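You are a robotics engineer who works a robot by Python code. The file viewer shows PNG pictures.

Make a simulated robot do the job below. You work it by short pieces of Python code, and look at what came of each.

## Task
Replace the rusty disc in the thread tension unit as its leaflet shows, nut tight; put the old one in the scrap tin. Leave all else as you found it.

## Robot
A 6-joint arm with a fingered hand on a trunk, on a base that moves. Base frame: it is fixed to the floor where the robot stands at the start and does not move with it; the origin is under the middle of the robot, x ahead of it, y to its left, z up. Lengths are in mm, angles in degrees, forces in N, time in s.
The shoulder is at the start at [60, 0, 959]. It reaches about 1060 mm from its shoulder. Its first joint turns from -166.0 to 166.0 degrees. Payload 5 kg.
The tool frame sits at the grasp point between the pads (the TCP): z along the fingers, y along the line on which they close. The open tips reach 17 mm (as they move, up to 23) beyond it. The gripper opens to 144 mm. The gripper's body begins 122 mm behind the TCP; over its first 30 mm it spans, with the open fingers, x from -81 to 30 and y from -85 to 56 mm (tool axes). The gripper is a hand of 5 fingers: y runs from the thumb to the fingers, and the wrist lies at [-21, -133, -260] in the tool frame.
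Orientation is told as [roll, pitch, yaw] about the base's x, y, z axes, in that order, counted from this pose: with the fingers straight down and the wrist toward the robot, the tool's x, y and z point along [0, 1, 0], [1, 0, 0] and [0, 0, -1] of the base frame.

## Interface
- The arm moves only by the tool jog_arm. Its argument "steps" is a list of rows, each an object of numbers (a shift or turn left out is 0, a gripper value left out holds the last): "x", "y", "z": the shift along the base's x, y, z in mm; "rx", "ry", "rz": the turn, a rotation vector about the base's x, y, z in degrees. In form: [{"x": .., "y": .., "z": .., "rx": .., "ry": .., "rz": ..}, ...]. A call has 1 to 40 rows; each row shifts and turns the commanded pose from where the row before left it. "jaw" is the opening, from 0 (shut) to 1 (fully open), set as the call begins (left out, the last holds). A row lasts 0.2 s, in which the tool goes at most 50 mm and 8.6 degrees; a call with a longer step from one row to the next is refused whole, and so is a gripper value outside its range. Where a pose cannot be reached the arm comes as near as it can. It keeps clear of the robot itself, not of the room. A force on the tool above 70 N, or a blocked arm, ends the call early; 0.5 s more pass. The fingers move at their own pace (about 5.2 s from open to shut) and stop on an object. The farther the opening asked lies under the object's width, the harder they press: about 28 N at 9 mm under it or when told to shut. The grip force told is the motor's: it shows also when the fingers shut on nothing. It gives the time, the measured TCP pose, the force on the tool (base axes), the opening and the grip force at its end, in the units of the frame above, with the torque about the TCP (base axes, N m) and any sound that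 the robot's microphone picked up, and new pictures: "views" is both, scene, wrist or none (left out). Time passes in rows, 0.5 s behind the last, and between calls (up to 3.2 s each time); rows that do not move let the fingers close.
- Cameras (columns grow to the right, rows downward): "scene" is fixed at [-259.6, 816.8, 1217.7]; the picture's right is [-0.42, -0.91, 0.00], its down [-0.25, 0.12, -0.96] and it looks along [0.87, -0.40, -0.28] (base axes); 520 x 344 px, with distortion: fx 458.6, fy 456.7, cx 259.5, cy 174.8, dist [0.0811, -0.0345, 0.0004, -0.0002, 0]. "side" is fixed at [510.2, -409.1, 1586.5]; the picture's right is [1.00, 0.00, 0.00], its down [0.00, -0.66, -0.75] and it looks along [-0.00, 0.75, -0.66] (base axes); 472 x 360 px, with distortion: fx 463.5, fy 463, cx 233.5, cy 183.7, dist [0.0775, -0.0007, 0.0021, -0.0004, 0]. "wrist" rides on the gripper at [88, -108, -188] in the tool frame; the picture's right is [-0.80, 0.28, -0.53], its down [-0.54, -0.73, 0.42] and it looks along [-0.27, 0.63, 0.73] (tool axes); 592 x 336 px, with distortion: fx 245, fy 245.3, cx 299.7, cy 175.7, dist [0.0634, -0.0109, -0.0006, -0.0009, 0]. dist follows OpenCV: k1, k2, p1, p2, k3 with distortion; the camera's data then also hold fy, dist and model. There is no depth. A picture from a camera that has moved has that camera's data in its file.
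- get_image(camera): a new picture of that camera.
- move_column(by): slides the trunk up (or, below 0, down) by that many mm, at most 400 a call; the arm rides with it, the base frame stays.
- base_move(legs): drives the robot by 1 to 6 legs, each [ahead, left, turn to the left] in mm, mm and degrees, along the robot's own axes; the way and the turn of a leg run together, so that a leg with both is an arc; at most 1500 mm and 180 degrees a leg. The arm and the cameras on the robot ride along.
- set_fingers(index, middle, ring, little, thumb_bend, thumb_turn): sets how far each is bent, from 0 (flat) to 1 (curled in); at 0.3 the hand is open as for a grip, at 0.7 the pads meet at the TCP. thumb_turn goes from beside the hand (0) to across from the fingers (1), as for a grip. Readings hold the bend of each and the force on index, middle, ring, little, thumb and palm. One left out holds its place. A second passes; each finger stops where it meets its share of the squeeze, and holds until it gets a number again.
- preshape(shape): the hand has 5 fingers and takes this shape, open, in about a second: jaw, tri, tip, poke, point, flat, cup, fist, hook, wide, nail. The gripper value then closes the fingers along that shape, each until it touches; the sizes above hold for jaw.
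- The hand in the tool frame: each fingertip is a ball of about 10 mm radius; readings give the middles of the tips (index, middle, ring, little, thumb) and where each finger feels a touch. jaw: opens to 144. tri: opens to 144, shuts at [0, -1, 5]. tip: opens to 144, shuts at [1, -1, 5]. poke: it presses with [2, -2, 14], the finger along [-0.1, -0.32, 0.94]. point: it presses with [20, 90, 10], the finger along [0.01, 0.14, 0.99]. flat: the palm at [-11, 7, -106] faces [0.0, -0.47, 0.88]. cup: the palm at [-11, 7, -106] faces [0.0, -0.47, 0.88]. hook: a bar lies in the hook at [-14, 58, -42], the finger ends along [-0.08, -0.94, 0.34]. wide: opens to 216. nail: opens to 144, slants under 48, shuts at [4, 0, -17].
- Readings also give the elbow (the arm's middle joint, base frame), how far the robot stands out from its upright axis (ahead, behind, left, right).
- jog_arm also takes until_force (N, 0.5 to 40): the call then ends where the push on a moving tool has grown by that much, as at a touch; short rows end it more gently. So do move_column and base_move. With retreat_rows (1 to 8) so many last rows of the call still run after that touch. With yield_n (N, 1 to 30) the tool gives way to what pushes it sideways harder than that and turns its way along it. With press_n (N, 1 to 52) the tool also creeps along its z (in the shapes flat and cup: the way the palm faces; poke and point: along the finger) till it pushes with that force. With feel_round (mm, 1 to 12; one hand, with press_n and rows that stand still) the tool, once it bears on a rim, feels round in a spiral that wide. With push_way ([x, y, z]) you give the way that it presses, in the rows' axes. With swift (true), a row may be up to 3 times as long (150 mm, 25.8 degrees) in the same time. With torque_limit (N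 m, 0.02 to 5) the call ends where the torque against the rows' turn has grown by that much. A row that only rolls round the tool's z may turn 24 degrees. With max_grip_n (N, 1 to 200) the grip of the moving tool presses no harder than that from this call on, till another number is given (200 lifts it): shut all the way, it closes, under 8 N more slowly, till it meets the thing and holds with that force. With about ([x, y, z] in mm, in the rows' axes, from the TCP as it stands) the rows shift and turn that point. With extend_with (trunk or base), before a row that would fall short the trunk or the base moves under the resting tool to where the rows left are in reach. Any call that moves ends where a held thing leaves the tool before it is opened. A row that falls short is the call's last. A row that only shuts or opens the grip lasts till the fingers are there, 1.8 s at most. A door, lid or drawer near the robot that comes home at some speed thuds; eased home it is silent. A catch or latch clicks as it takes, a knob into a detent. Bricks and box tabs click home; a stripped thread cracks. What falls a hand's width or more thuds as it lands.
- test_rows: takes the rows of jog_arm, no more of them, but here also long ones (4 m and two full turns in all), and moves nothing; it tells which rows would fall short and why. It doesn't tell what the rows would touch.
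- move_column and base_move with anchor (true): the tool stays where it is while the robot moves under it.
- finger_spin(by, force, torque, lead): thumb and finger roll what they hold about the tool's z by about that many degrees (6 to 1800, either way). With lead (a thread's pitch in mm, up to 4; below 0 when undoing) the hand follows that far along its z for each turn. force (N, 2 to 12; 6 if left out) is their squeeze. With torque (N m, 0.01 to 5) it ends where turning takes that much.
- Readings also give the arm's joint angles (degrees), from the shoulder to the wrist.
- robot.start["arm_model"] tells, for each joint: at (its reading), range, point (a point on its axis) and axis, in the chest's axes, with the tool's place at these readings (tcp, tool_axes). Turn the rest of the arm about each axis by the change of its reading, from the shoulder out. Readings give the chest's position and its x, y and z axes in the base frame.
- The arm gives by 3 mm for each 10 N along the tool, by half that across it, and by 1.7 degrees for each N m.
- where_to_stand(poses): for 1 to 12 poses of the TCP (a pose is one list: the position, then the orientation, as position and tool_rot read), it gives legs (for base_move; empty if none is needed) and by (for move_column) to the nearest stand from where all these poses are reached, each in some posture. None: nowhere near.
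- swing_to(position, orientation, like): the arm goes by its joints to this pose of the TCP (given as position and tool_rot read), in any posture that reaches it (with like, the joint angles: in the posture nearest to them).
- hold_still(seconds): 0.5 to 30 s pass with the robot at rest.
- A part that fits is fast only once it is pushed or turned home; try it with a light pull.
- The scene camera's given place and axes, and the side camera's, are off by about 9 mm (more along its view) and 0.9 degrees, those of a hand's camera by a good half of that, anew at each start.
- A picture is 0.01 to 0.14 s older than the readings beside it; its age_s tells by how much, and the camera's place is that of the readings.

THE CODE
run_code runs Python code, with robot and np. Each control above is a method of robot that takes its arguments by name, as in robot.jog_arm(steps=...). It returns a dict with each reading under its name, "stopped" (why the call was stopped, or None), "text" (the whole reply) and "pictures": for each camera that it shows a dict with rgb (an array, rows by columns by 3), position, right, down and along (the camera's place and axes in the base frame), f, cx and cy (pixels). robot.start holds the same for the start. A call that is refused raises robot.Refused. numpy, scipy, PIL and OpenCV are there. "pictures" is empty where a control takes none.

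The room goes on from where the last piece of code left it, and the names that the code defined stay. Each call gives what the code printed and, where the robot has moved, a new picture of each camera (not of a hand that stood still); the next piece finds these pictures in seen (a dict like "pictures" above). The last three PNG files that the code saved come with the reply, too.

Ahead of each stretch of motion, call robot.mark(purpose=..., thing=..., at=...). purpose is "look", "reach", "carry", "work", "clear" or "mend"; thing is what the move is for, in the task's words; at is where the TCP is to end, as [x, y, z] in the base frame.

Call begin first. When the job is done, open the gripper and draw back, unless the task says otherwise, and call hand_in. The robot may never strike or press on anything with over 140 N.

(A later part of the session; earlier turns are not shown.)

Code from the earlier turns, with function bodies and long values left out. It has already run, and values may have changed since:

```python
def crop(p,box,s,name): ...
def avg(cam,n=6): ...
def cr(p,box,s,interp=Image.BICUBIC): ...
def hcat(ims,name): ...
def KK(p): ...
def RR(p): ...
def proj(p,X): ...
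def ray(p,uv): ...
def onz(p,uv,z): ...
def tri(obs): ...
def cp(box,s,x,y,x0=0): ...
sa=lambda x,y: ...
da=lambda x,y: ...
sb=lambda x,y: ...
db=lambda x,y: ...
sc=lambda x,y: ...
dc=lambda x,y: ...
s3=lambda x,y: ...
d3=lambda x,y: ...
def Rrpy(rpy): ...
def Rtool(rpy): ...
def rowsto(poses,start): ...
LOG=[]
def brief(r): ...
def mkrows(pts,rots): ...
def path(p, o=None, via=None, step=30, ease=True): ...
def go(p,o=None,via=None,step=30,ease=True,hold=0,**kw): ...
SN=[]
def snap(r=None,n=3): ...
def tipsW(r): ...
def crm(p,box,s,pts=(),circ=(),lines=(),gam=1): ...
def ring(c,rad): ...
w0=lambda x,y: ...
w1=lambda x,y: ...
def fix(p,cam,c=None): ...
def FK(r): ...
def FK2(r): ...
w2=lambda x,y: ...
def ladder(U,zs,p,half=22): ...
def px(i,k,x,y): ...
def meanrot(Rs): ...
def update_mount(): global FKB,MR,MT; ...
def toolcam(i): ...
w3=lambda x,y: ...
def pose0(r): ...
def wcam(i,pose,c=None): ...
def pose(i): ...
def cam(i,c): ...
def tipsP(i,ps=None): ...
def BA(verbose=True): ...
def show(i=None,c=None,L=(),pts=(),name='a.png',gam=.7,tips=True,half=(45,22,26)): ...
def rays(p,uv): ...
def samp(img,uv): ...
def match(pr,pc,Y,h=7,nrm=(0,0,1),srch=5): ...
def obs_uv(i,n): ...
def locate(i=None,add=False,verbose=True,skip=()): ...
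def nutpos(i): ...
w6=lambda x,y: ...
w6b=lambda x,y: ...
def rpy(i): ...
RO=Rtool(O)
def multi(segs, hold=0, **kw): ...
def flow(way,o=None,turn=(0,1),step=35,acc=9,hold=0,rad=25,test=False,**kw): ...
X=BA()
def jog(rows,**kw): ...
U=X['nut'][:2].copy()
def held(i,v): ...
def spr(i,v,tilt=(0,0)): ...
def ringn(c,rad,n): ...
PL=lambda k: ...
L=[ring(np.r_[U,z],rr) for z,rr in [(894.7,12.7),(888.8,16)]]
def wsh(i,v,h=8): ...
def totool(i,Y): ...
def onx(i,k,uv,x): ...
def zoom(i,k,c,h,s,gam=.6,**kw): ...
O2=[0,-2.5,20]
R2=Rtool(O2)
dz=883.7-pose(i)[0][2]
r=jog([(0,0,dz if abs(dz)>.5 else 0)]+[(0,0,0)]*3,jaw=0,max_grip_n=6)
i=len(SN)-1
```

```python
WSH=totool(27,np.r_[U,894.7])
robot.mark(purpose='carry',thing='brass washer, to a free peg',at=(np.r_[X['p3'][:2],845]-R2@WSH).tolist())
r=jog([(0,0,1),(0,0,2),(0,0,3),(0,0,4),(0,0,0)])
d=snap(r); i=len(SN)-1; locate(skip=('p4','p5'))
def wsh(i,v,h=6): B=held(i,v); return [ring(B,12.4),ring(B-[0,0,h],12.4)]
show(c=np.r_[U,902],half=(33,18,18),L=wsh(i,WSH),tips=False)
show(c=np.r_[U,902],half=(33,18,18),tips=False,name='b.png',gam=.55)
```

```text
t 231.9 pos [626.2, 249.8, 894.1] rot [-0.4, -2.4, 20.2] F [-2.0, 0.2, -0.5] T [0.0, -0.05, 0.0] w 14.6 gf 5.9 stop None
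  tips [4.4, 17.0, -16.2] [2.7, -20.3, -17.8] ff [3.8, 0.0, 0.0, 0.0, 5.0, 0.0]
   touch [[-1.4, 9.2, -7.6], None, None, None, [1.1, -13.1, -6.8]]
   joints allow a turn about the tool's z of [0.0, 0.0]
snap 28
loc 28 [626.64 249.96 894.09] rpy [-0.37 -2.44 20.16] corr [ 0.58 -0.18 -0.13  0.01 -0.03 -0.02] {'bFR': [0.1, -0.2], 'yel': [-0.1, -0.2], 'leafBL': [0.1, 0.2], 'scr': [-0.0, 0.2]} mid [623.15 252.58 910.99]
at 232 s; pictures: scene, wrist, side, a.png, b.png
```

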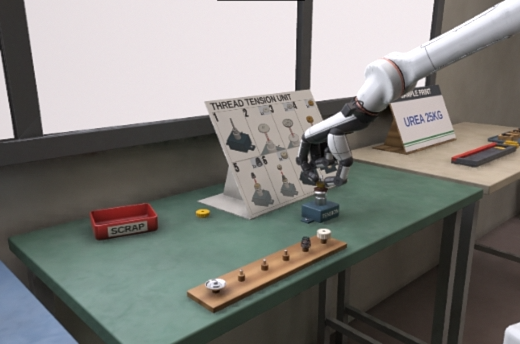

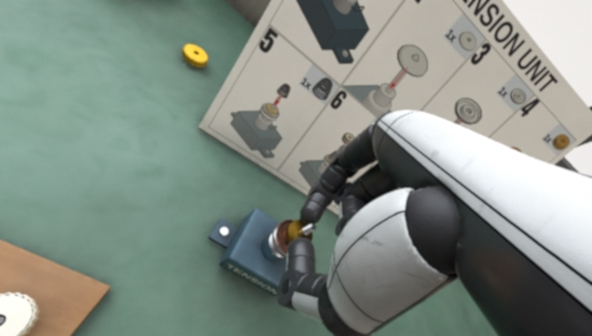

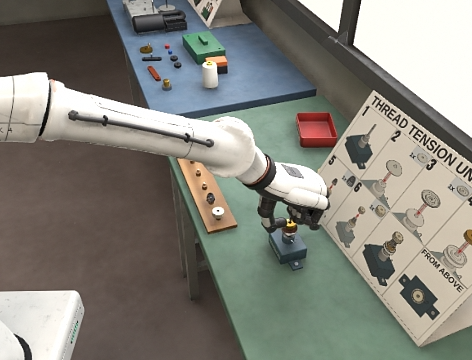

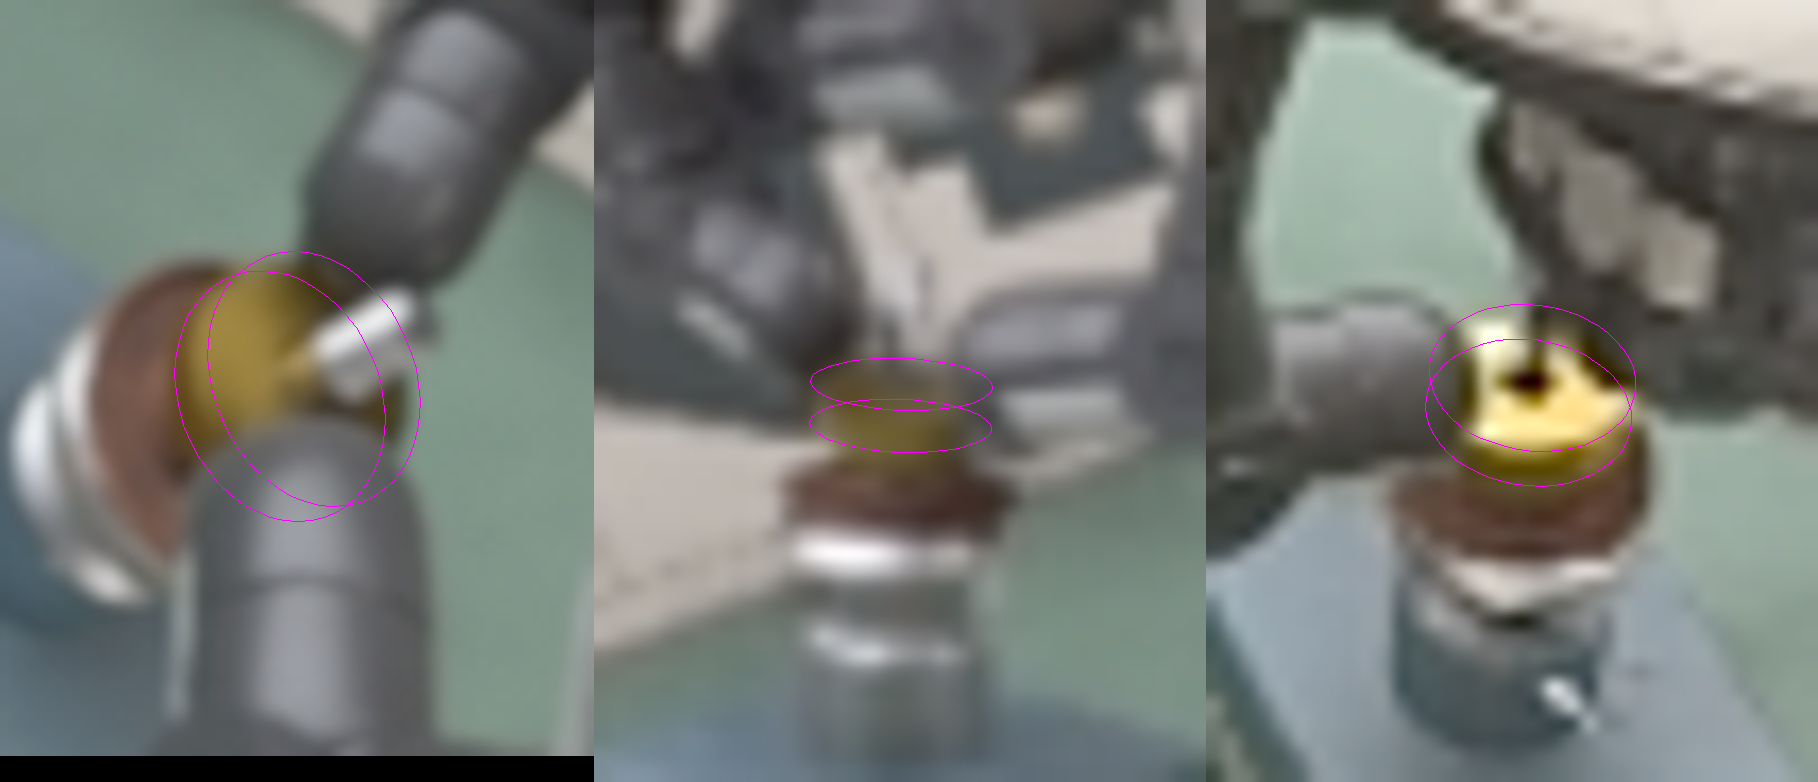

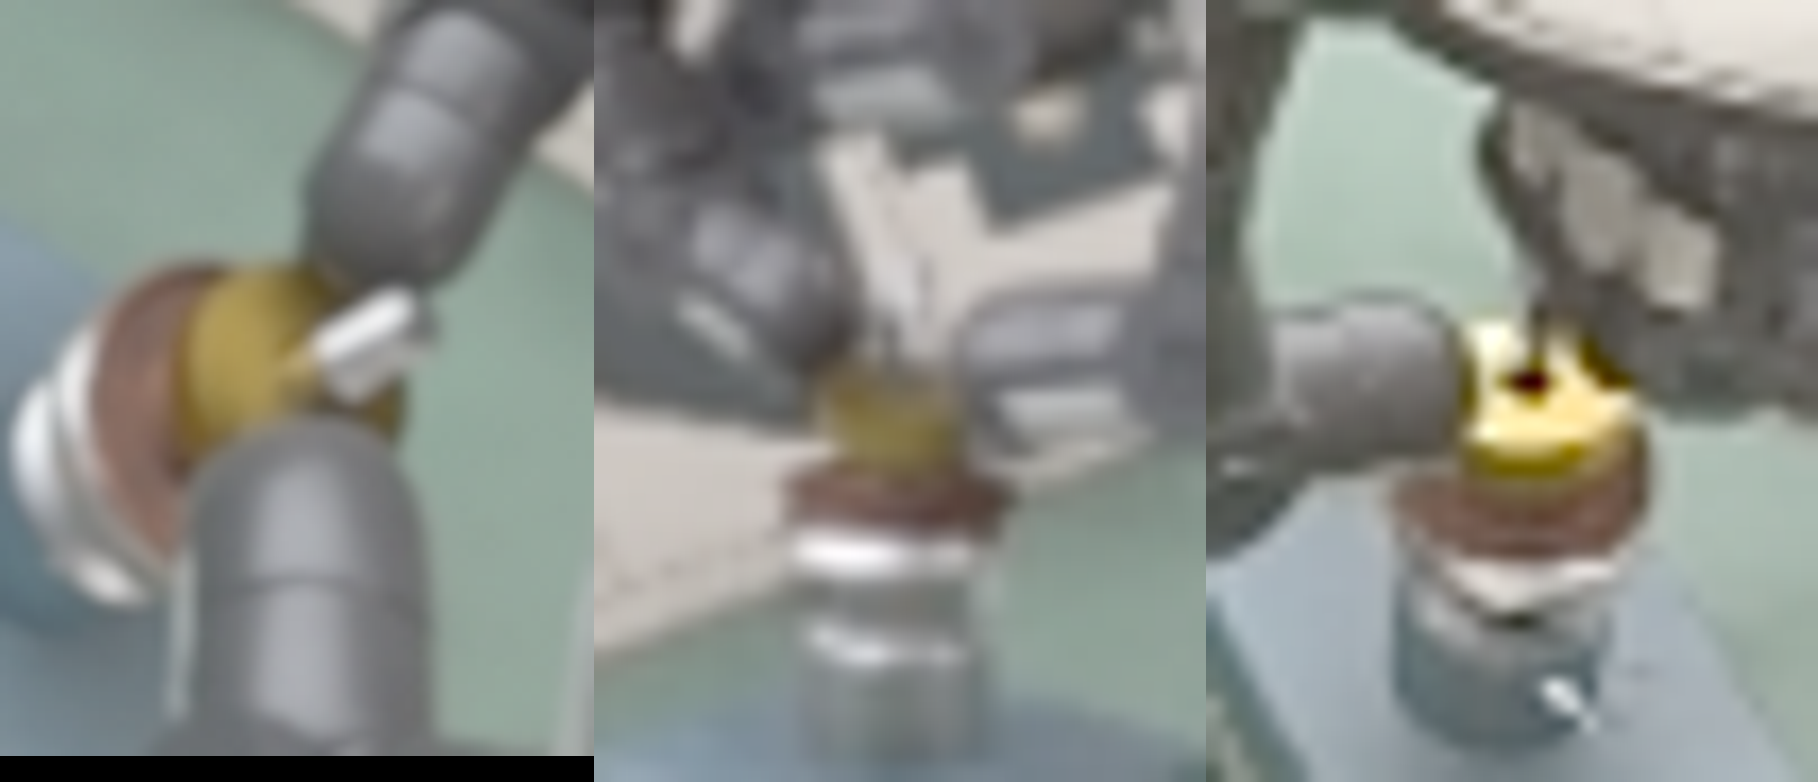

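```python
TT=[]
for k in range(4):
    r=robot.hold_still(seconds=0.5); LOG.append(r); print(r['clock'],RO.T@r['mean force'],r['touch'] if 'touch' in r else None,r['finger forces'],r['gripper_width'])
d=snap(r); i=len(SN)-1; locate(skip=('p4','p5'))
show(c=np.r_[U,902],half=(33,18,18),tips=False,name='b.png',gam=.55)
```

```text
232.4 [ 0.69 -1.79  0.34] [[-1.0, 8.6, -7.7], None, None, None, [1.3, -13.8, -7.0]] [3.7, 0.0, 0.1, 0.1, 5.3, 0.0] 14.6
233.0 [ 0.44 -0.94  0.46] [[0.0, 8.4, -8.1], None, None, None, [0.9, -12.4, -6.8]] [3.8, 0.0, 0.1, 0.0, 5.3, 0.0] 14.6
233.5 [ 1.06 -1.26  0.09] [[0.1, 9.5, -7.7], None, None, None, [1.0, -12.8, -6.9]] [3.6, 0.0, 0.1, 0.0, 5.3, 0.0] 14.6
234.0 [ 0.37 -1.84  0.01] [[-0.3, 8.8, -8.1], None, None, None, [0.9, -13.0, -7.3]] [3.6, 0.1, 0.1, 0.0, 5.4, 0.0] 14.6
snap 29
loc 29 [626.66 249.79 893.98] rpy [-0.38 -2.42 20.17] corr [ 0.62 -0.37 -0.21 -0.02 -0.02 -0.03] {'bFR': [0.1, -0.2], 'yel': [-0.1, -0.1], 'leafBL': [0.1, 0.3], 'scr': [-0.0, 0.2]} mid [622.78 252.53 910.56]
at 234 s; pictures: scene, wrist, side, b.png
```

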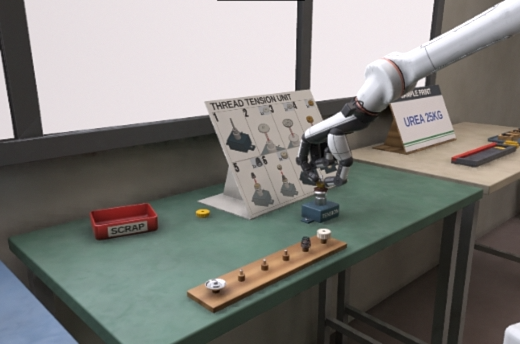

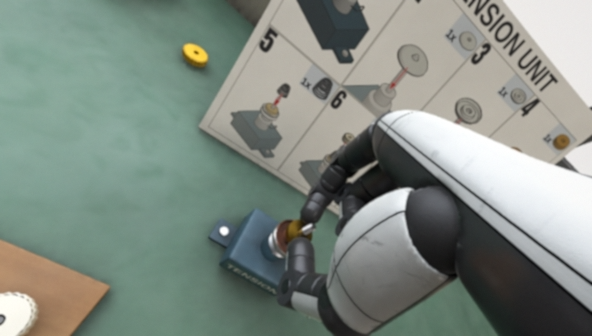

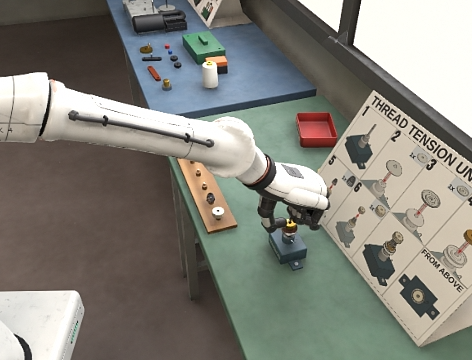

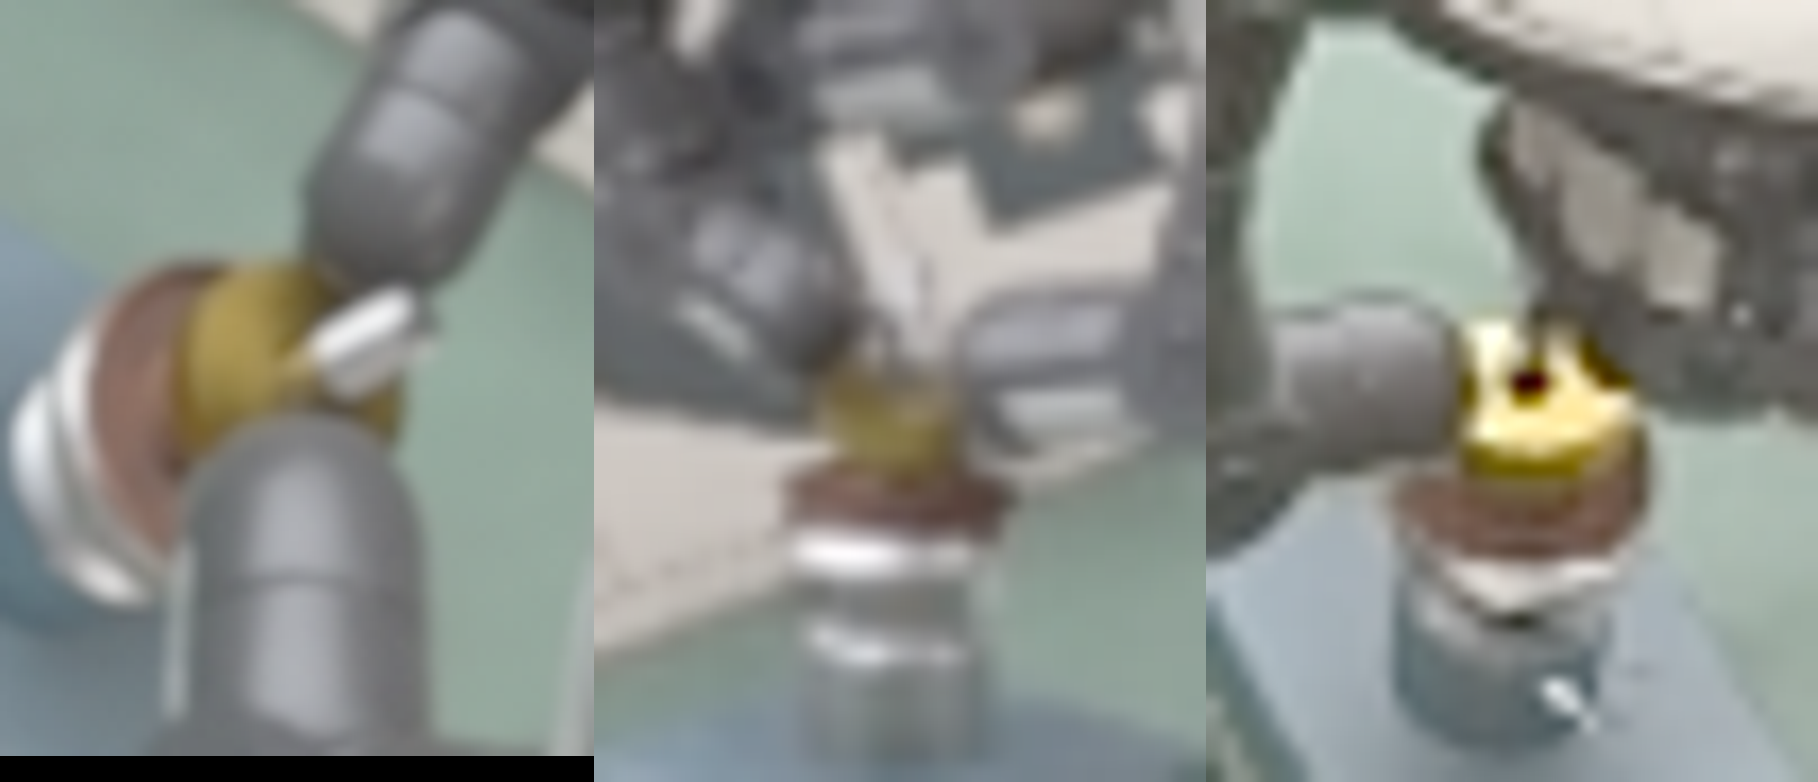

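```python
r=jog([(-.8,0,.3),(-.7,0,1),(0,0,2.5),(0,0,3.5),(0,0,3),(0,0,0),(0,0,0)])
print(RO.T@r['mean force'])
d=snap(r); i=len(SN)-1; locate(skip=('p4','p5'))
WSH=np.array([4.2,-2.0,-7.8])
show(c=np.r_[U,908],half=(33,18,18),L=wsh(i,WSH),tips=False)
show(c=np.r_[U,908],half=(33,18,18),tips=False,name='b.png',gam=.55)
```

```text
t 235.4 pos [623.6, 249.8, 905.5] rot [-0.4, -2.4, 20.2] F [1.6, -1.3, -0.4] T [0.0, 0.03, 0.02] w 14.5 gf 5.8 stop None
  tips [4.0, 16.4, -16.5] [2.7, -20.3, -17.8] ff [5.1, 0.1, 0.0, 0.1, 3.9, 0.0]
   mean force [2.05, -1.61, -0.64]
   touch [[-0.1, 10.5, -7.6], None, None, None, [0.6, -11.6, -6.7]]
   joints allow a turn about the tool's z of [0.0, 0.0]
[-2.21  1.38  0.64]
snap 30
loc 30 [624.61 250.29 904.98] rpy [-0.38 -2.41 20.17] corr [ 0.98 -0.35 -0.14 -0.01 -0.04 -0.03] {'bFR': [0.1, -0.2], 'yel': [-0.1, -0.1], 'leafBL': [0.2, 0.2], 'scr': [-0.0, 0.2]} mid [620.91 252.62 922.01]
at 235 s; pictures: scene, wrist, side, a.png, b.png
```

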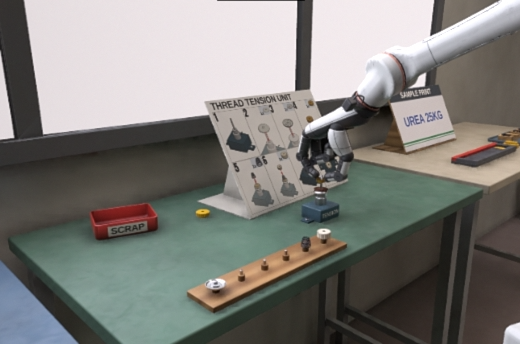

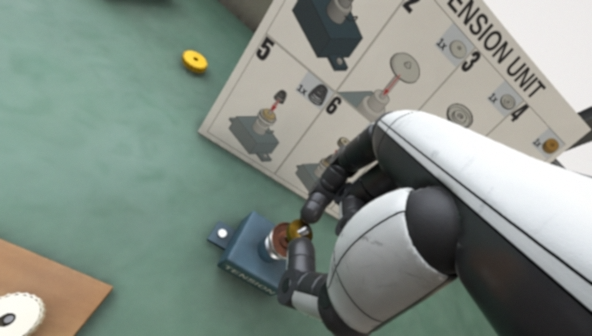

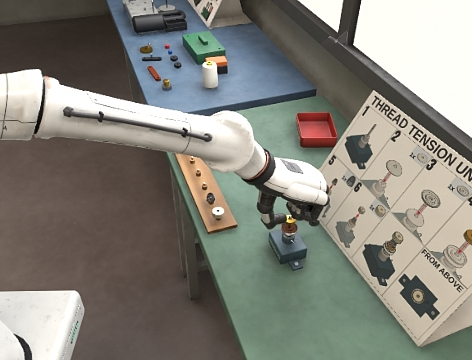

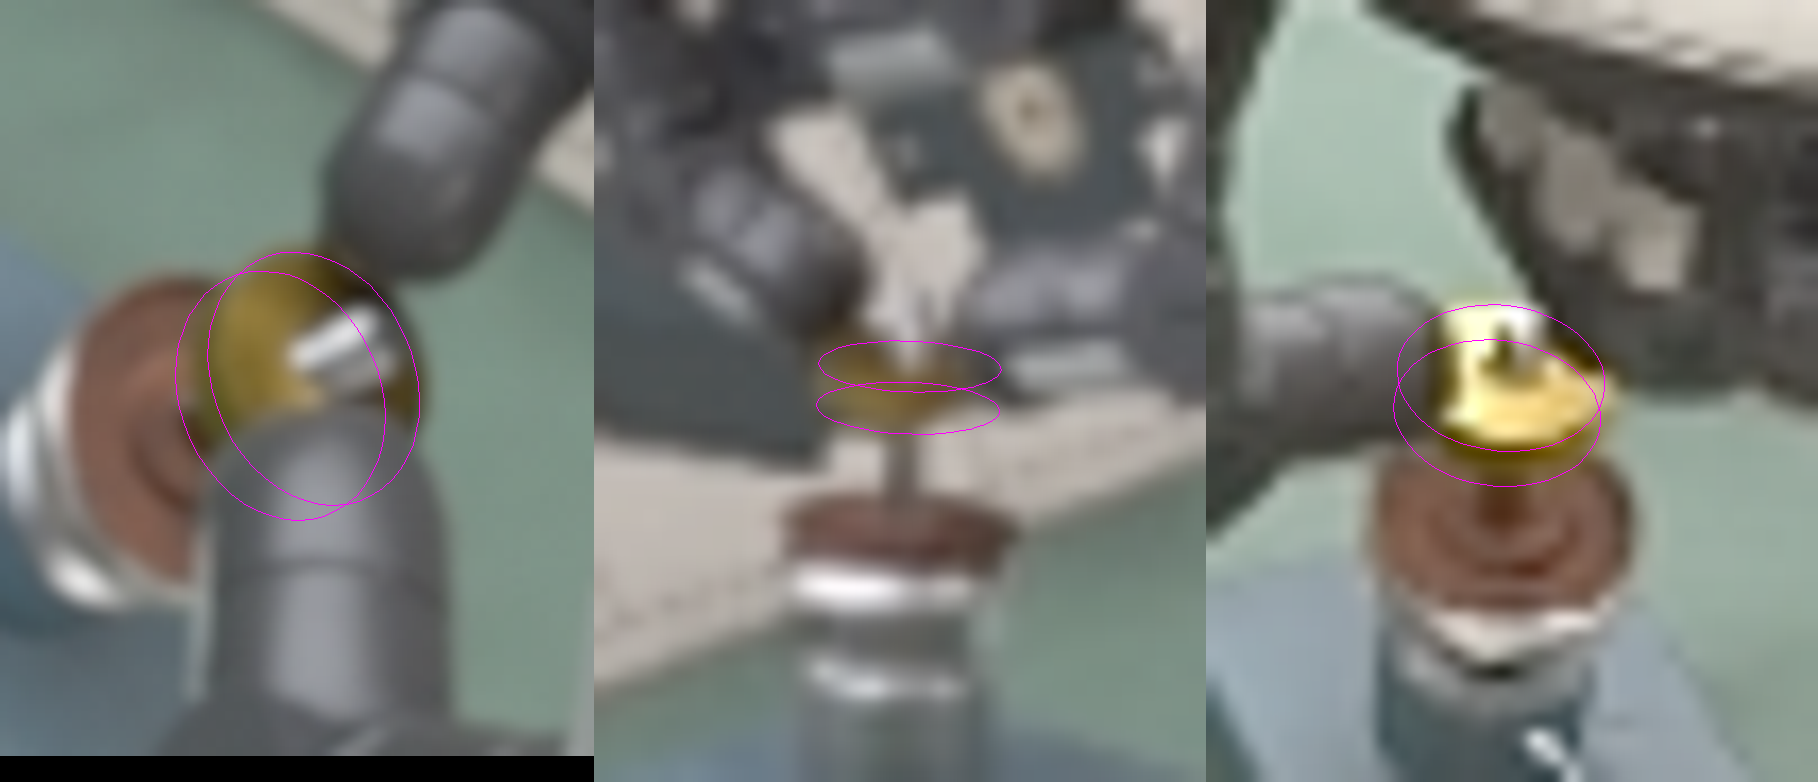

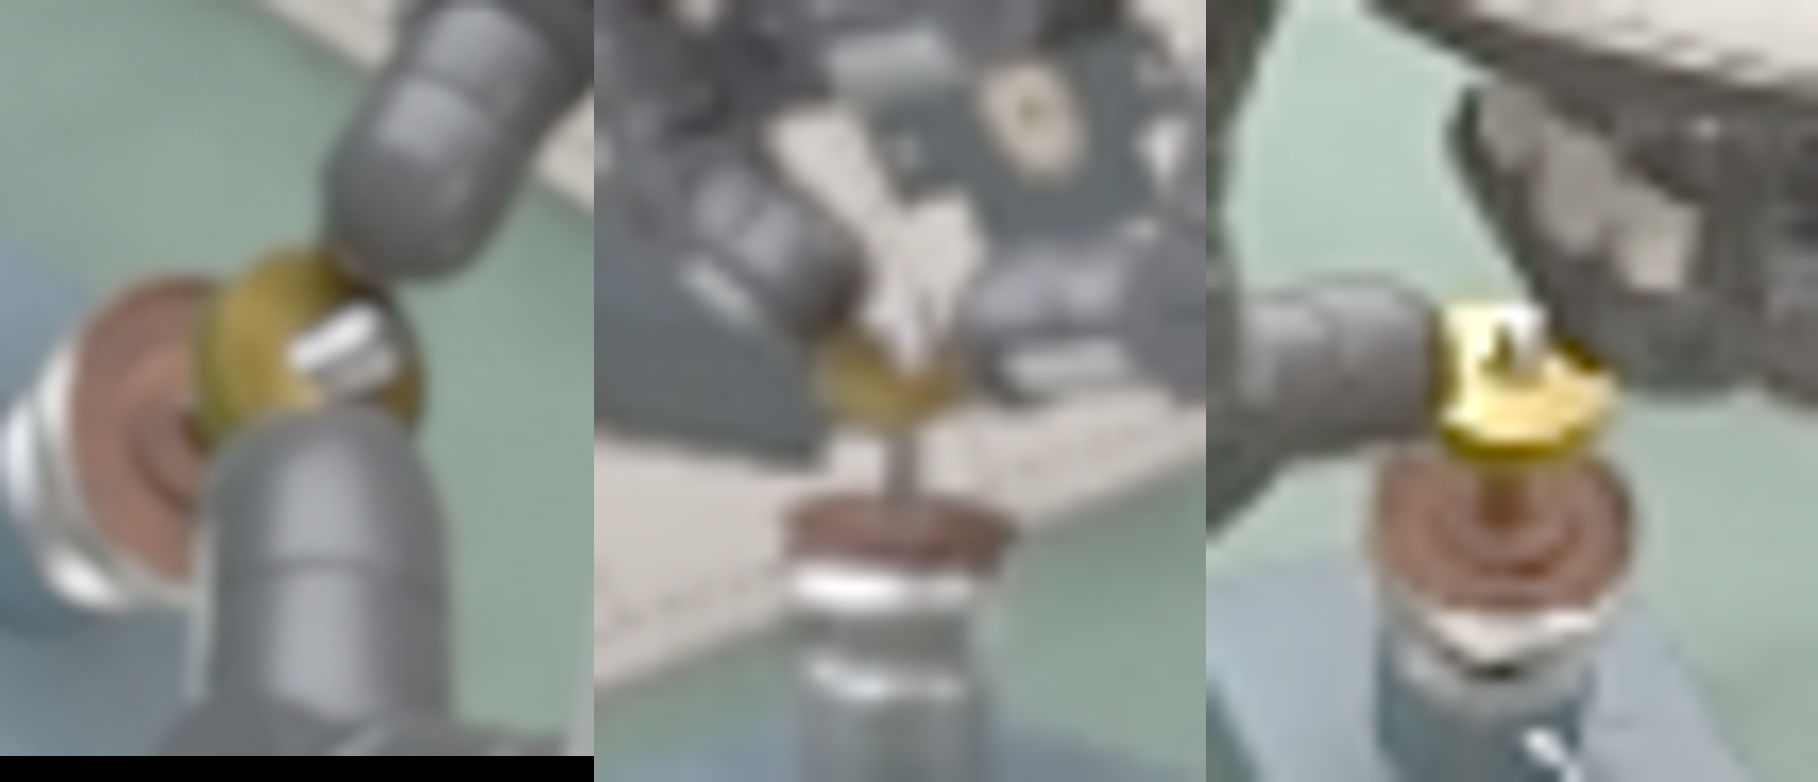

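```python
r=jog([(.9,-.6,0),(0,0,0),(0,0,0),(0,0,0),(0,0,0)])
print(RO.T@r['mean force'])
d=snap(r); i=len(SN)-1; locate(skip=('p4','p5'))
def wsh(i,v,tilt=(0,0),h=4,rad=12.2):
    B=held(i,v); ax=RO@np.array([np.tan(np.radians(tilt[0])),np.tan(np.radians(tilt[1])),-1]); ax/=np.linalg.norm(ax)
    return [ringn(B,rad,ax),ringn(B-h*ax,rad,ax)]
WSH=np.array([4.2,-1.3,-7.0])
show(c=np.r_[U,910],half=(30,16,16),L=wsh(i,WSH,(15,0)),tips=False)
show(c=np.r_[U,910],half=(30,16,16),tips=False,name='b.png',gam=.55)
```

```text
t 236.5 pos [626.3, 249.4, 906.2] rot [-0.3, -2.4, 20.4] F [0.2, 0.0, -0.2] T [-0.01, -0.01, -0.02] w 14.5 gf 6.2 stop None
  tips [4.0, 16.4, -16.5] [2.7, -20.3, -17.8] ff [4.6, 0.1, 0.0, 0.0, 4.5, 0.0]
   mean force [0.01, -0.08, -0.25]
   touch [[1.8, 10.4, -7.6], None, None, None, [0.9, -11.8, -6.6]]
   joints allow a turn about the tool's z of [0.0, 0.0]
[-0.08 -0.02  0.25]
snap 31
loc 31 [625.8  249.8  904.73] rpy [-0.36 -2.37 20.23] corr [ 0.72 -0.44 -0.57 -0.05 -0.02 -0.1 ] {'bFR': [0.1, -0.3], 'yel': [-0.0, -0.1], 'leafBL': [0.1, 0.3], 'scr': [-0.1, 0.3]} mid [622.11 252.13 921.76]
at 237 s; pictures: scene, wrist, side, a.png, b.png
```

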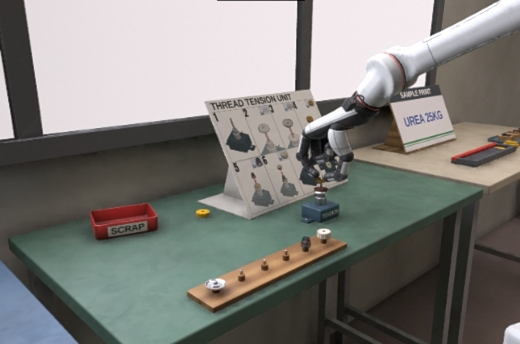

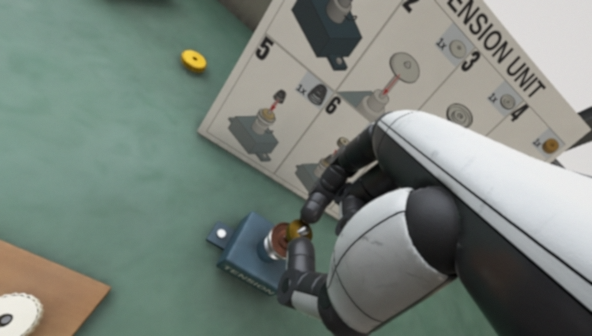

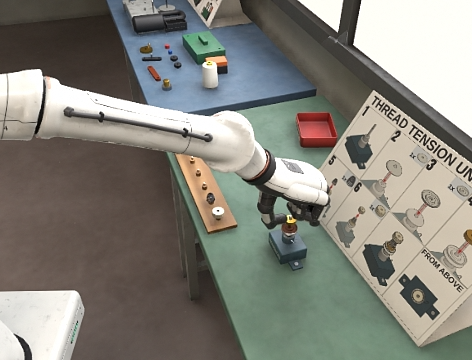

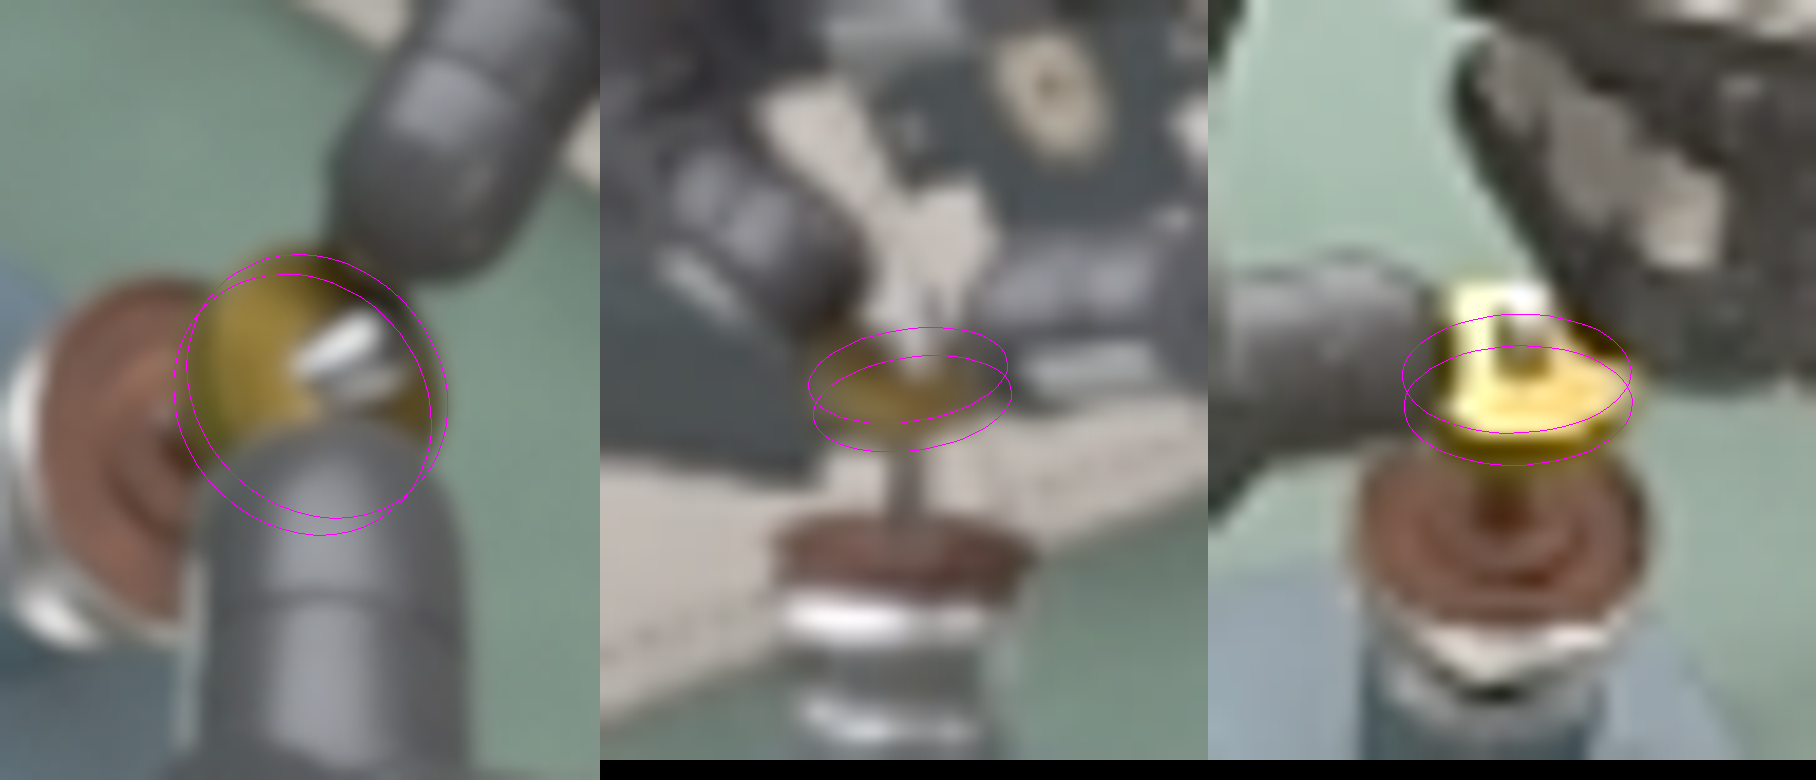

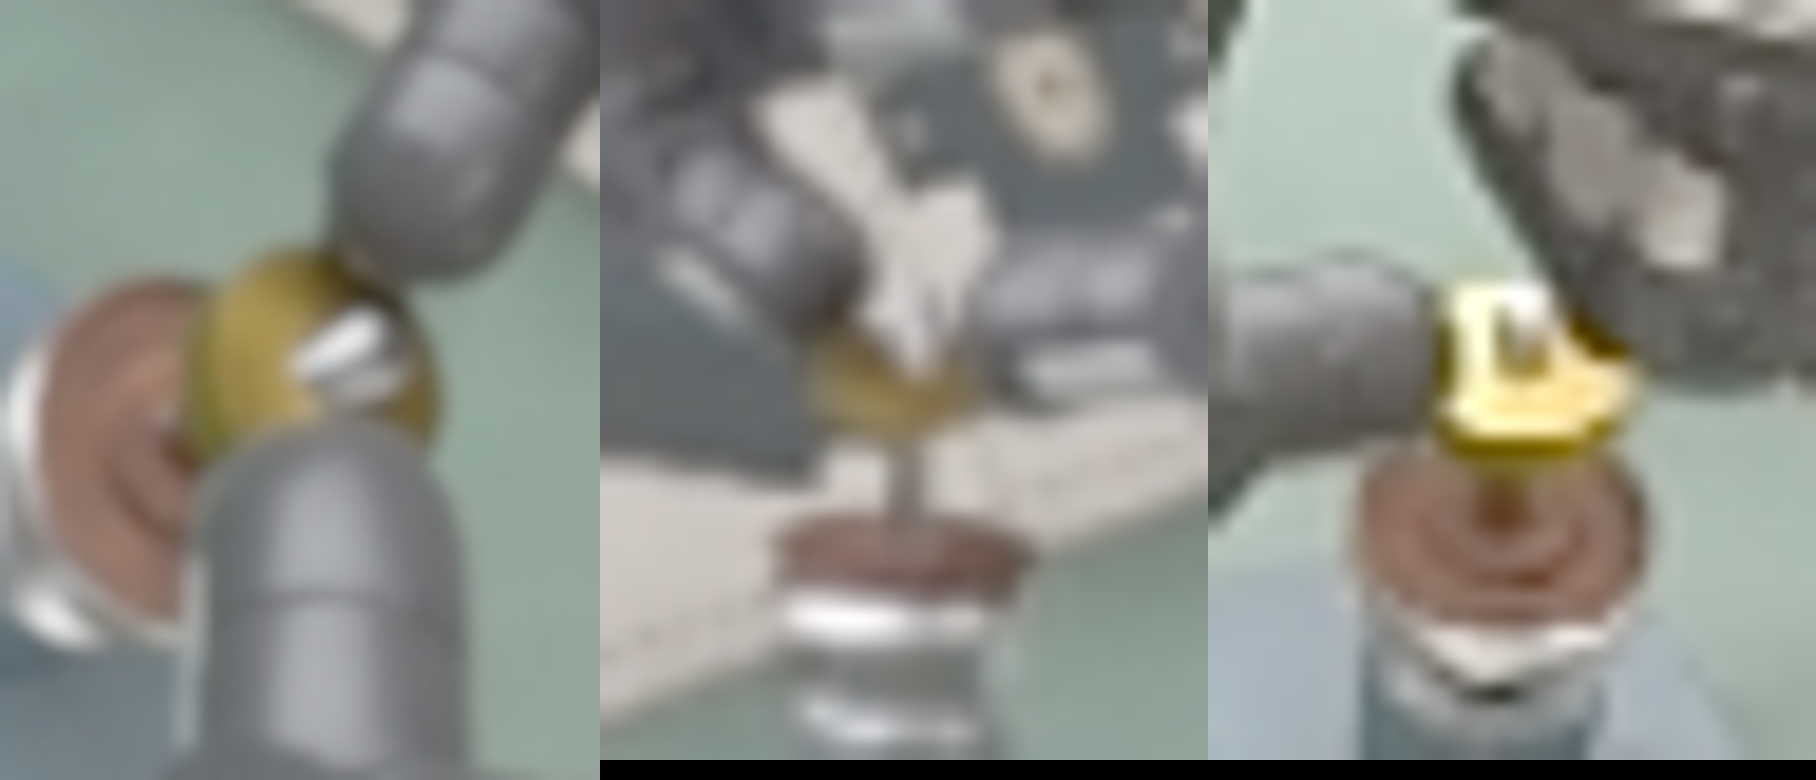

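```python
r=jog([(0,0,1.5),(0,0,3),(0,0,4),(0,0,4),(0,0,4),(0,0,4),(0,0,4),(0,0,3)])
d=snap(r); i=len(SN)-1; locate(skip=('p4','p5'))
WSH=np.array([4.0,-1.0,-7.8])
show(c=held(i,WSH),half=(30,16,16),L=wsh(i,WSH,(5,0)),tips=False)
show(c=held(i,WSH),half=(30,16,16),tips=False,name='b.png',gam=.55)
```

```text
t 238.6 pos [623.8, 248.6, 931.3] rot [-0.4, -2.5, 20.1] F [-0.7, 0.6, -0.2] T [0.0, 0.01, 0.02] w 14.5 gf 5.8 stop None
  tips [4.0, 16.4, -16.5] [2.7, -20.3, -17.8] ff [4.6, 0.0, 0.1, 0.0, 4.4, 0.0]
   touch [[0.5, 9.9, -7.5], None, None, None, [0.7, -10.7, -6.4]]
   joints allow a turn about the tool's z of [130.0, 0.0]
snap 32
loc 32 [624.88 249.41 931.55] rpy [-0.46 -2.46 20.14] corr [ 0.93 -0.47 -0.33 -0.09 -0.03 -0.05] {'bFR': [0.0, -0.2], 'yel': [-0.1, -0.0], 'leafBL': [0.1, 0.1], 'scr': [0.0, 0.1]} mid [621.16 251.76 948.57]
at 239 s; pictures: scene, wrist, side, a.png, b.png
```

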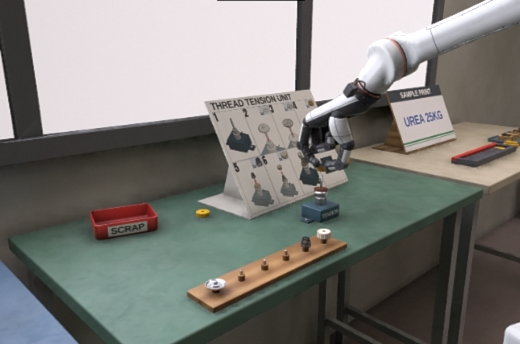

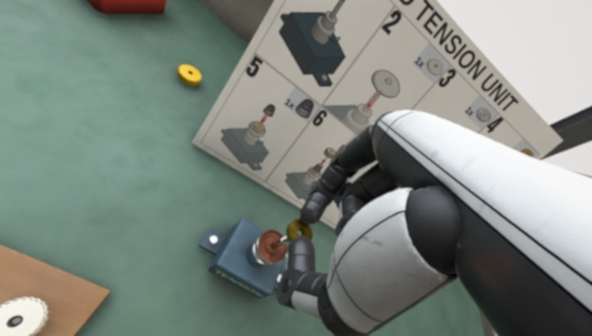

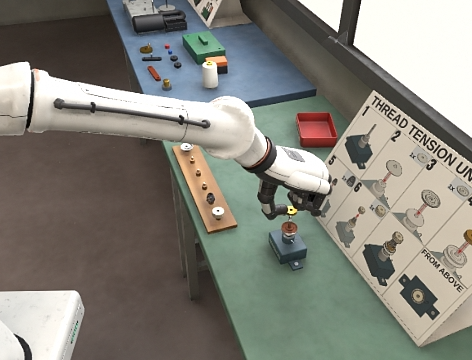

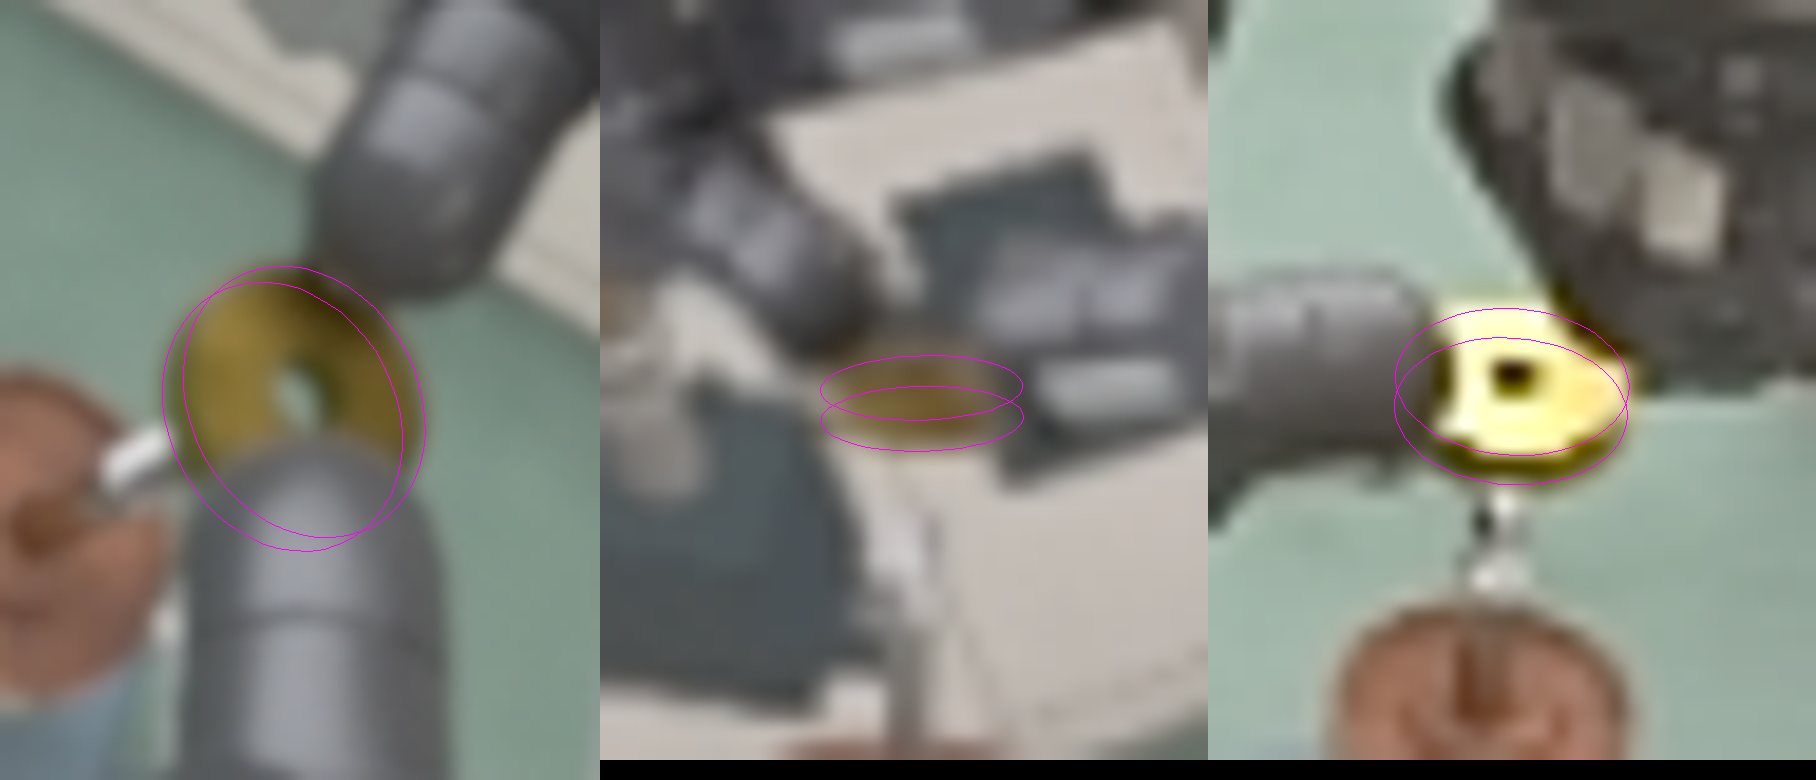

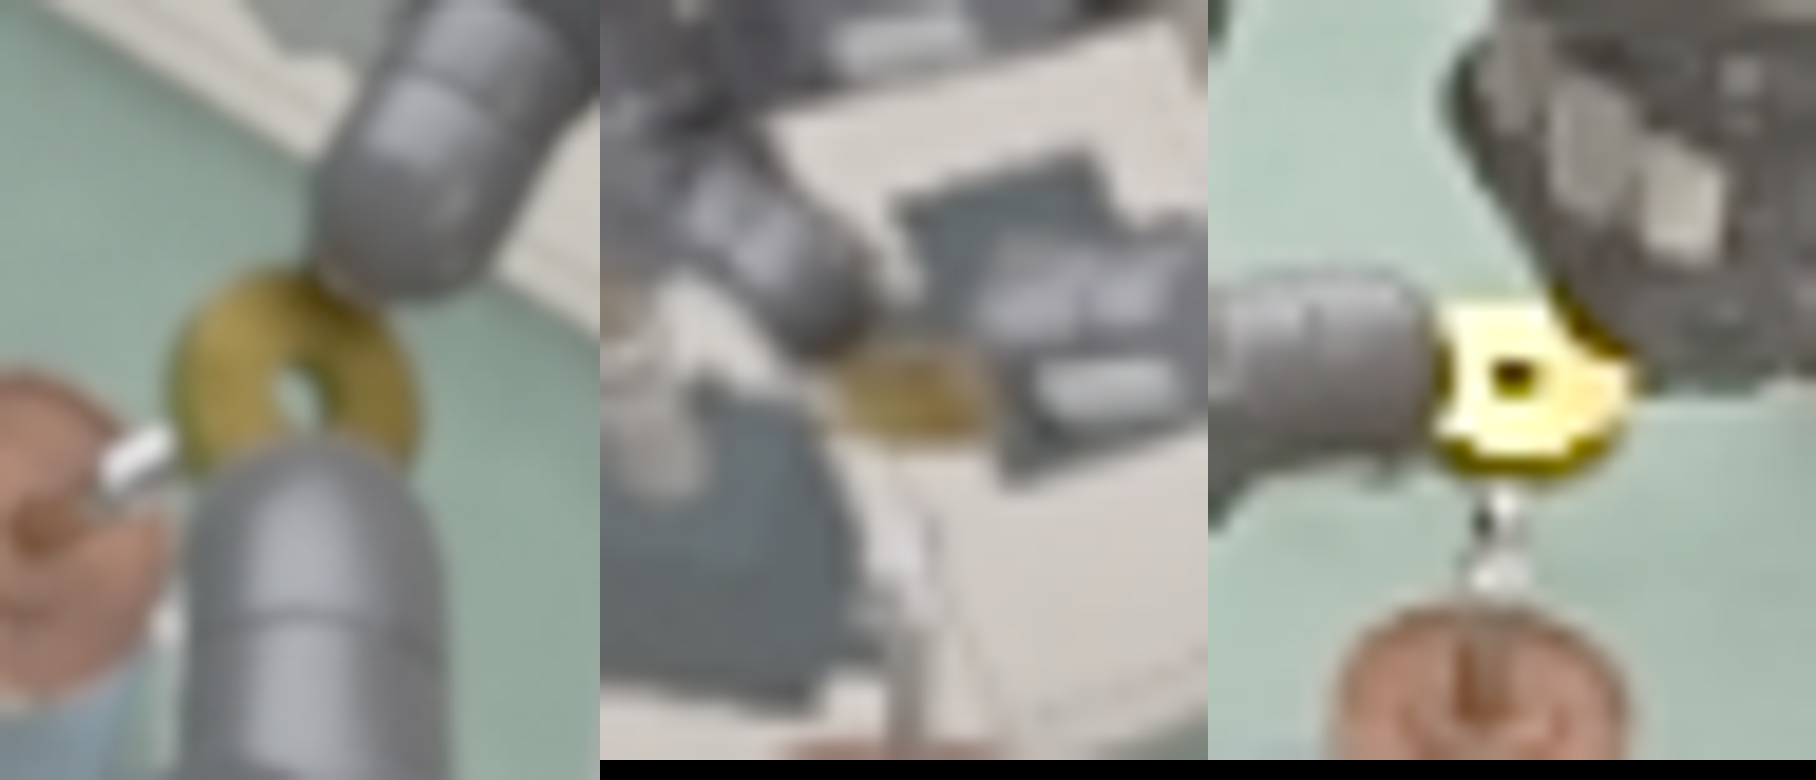

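```python
hov=np.r_[X['p3'][:2],860]-R2@WSH
r=flow([hov+[8,-8,65],hov],O2,acc=5,step=28,hold=1,rad=50)
d=snap(r); i=len(SN)-1; locate(skip=('p3','p4','p5'))
print(held(i,WSH)-X['p3'])
show(c=held(i,WSH)-[0,0,8],half=(33,18,18),L=wsh(i,WSH,(7,0))+PL('p3'),tips=False)
show(c=held(i,WSH)-[0,0,8],half=(33,18,18),tips=False,name='b.png',gam=.6)
crm(cam(i,'wrist'),(40,85,260,240),8,pts=[X[k] for k in ('new','p1','p2','bFL','bNL')]).save('c.png')
```

```text
16 rows; every row is in reach
t 242.1 pos [439.5, 441.4, 853.1] rot [-0.5, -2.5, 20.1] F [-1.0, -0.8, -0.3] T [-0.06, -0.01, 0.03] w 14.5 gf 6.2 stop None
  tips [4.0, 16.4, -16.5] [2.7, -20.3, -17.8] ff [4.5, 0.0, 0.0, 0.0, 4.5, 0.0]
   touch [[0.5, 10.4, -6.3], None, None, None, [0.8, -11.8, -7.0]]
   joints allow a turn about the tool's z of [190.0, -10.0]
snap 33
loc 33 [439.37 441.25 853.57] rpy [-0.4  -2.43 20.21] corr [-0.61  0.34  0.    0.01  0.04  0.05] {'bFL': [0.0, 0.1], 'bNL': [-0.6, -0.1], 'yel': [-0.2, 0.1]} mid [435.67 443.58 870.6 ]
[ 0.77  1.24 12.94]
at 242 s; pictures: scene, wrist, side, a.png, b.png, c.png
```

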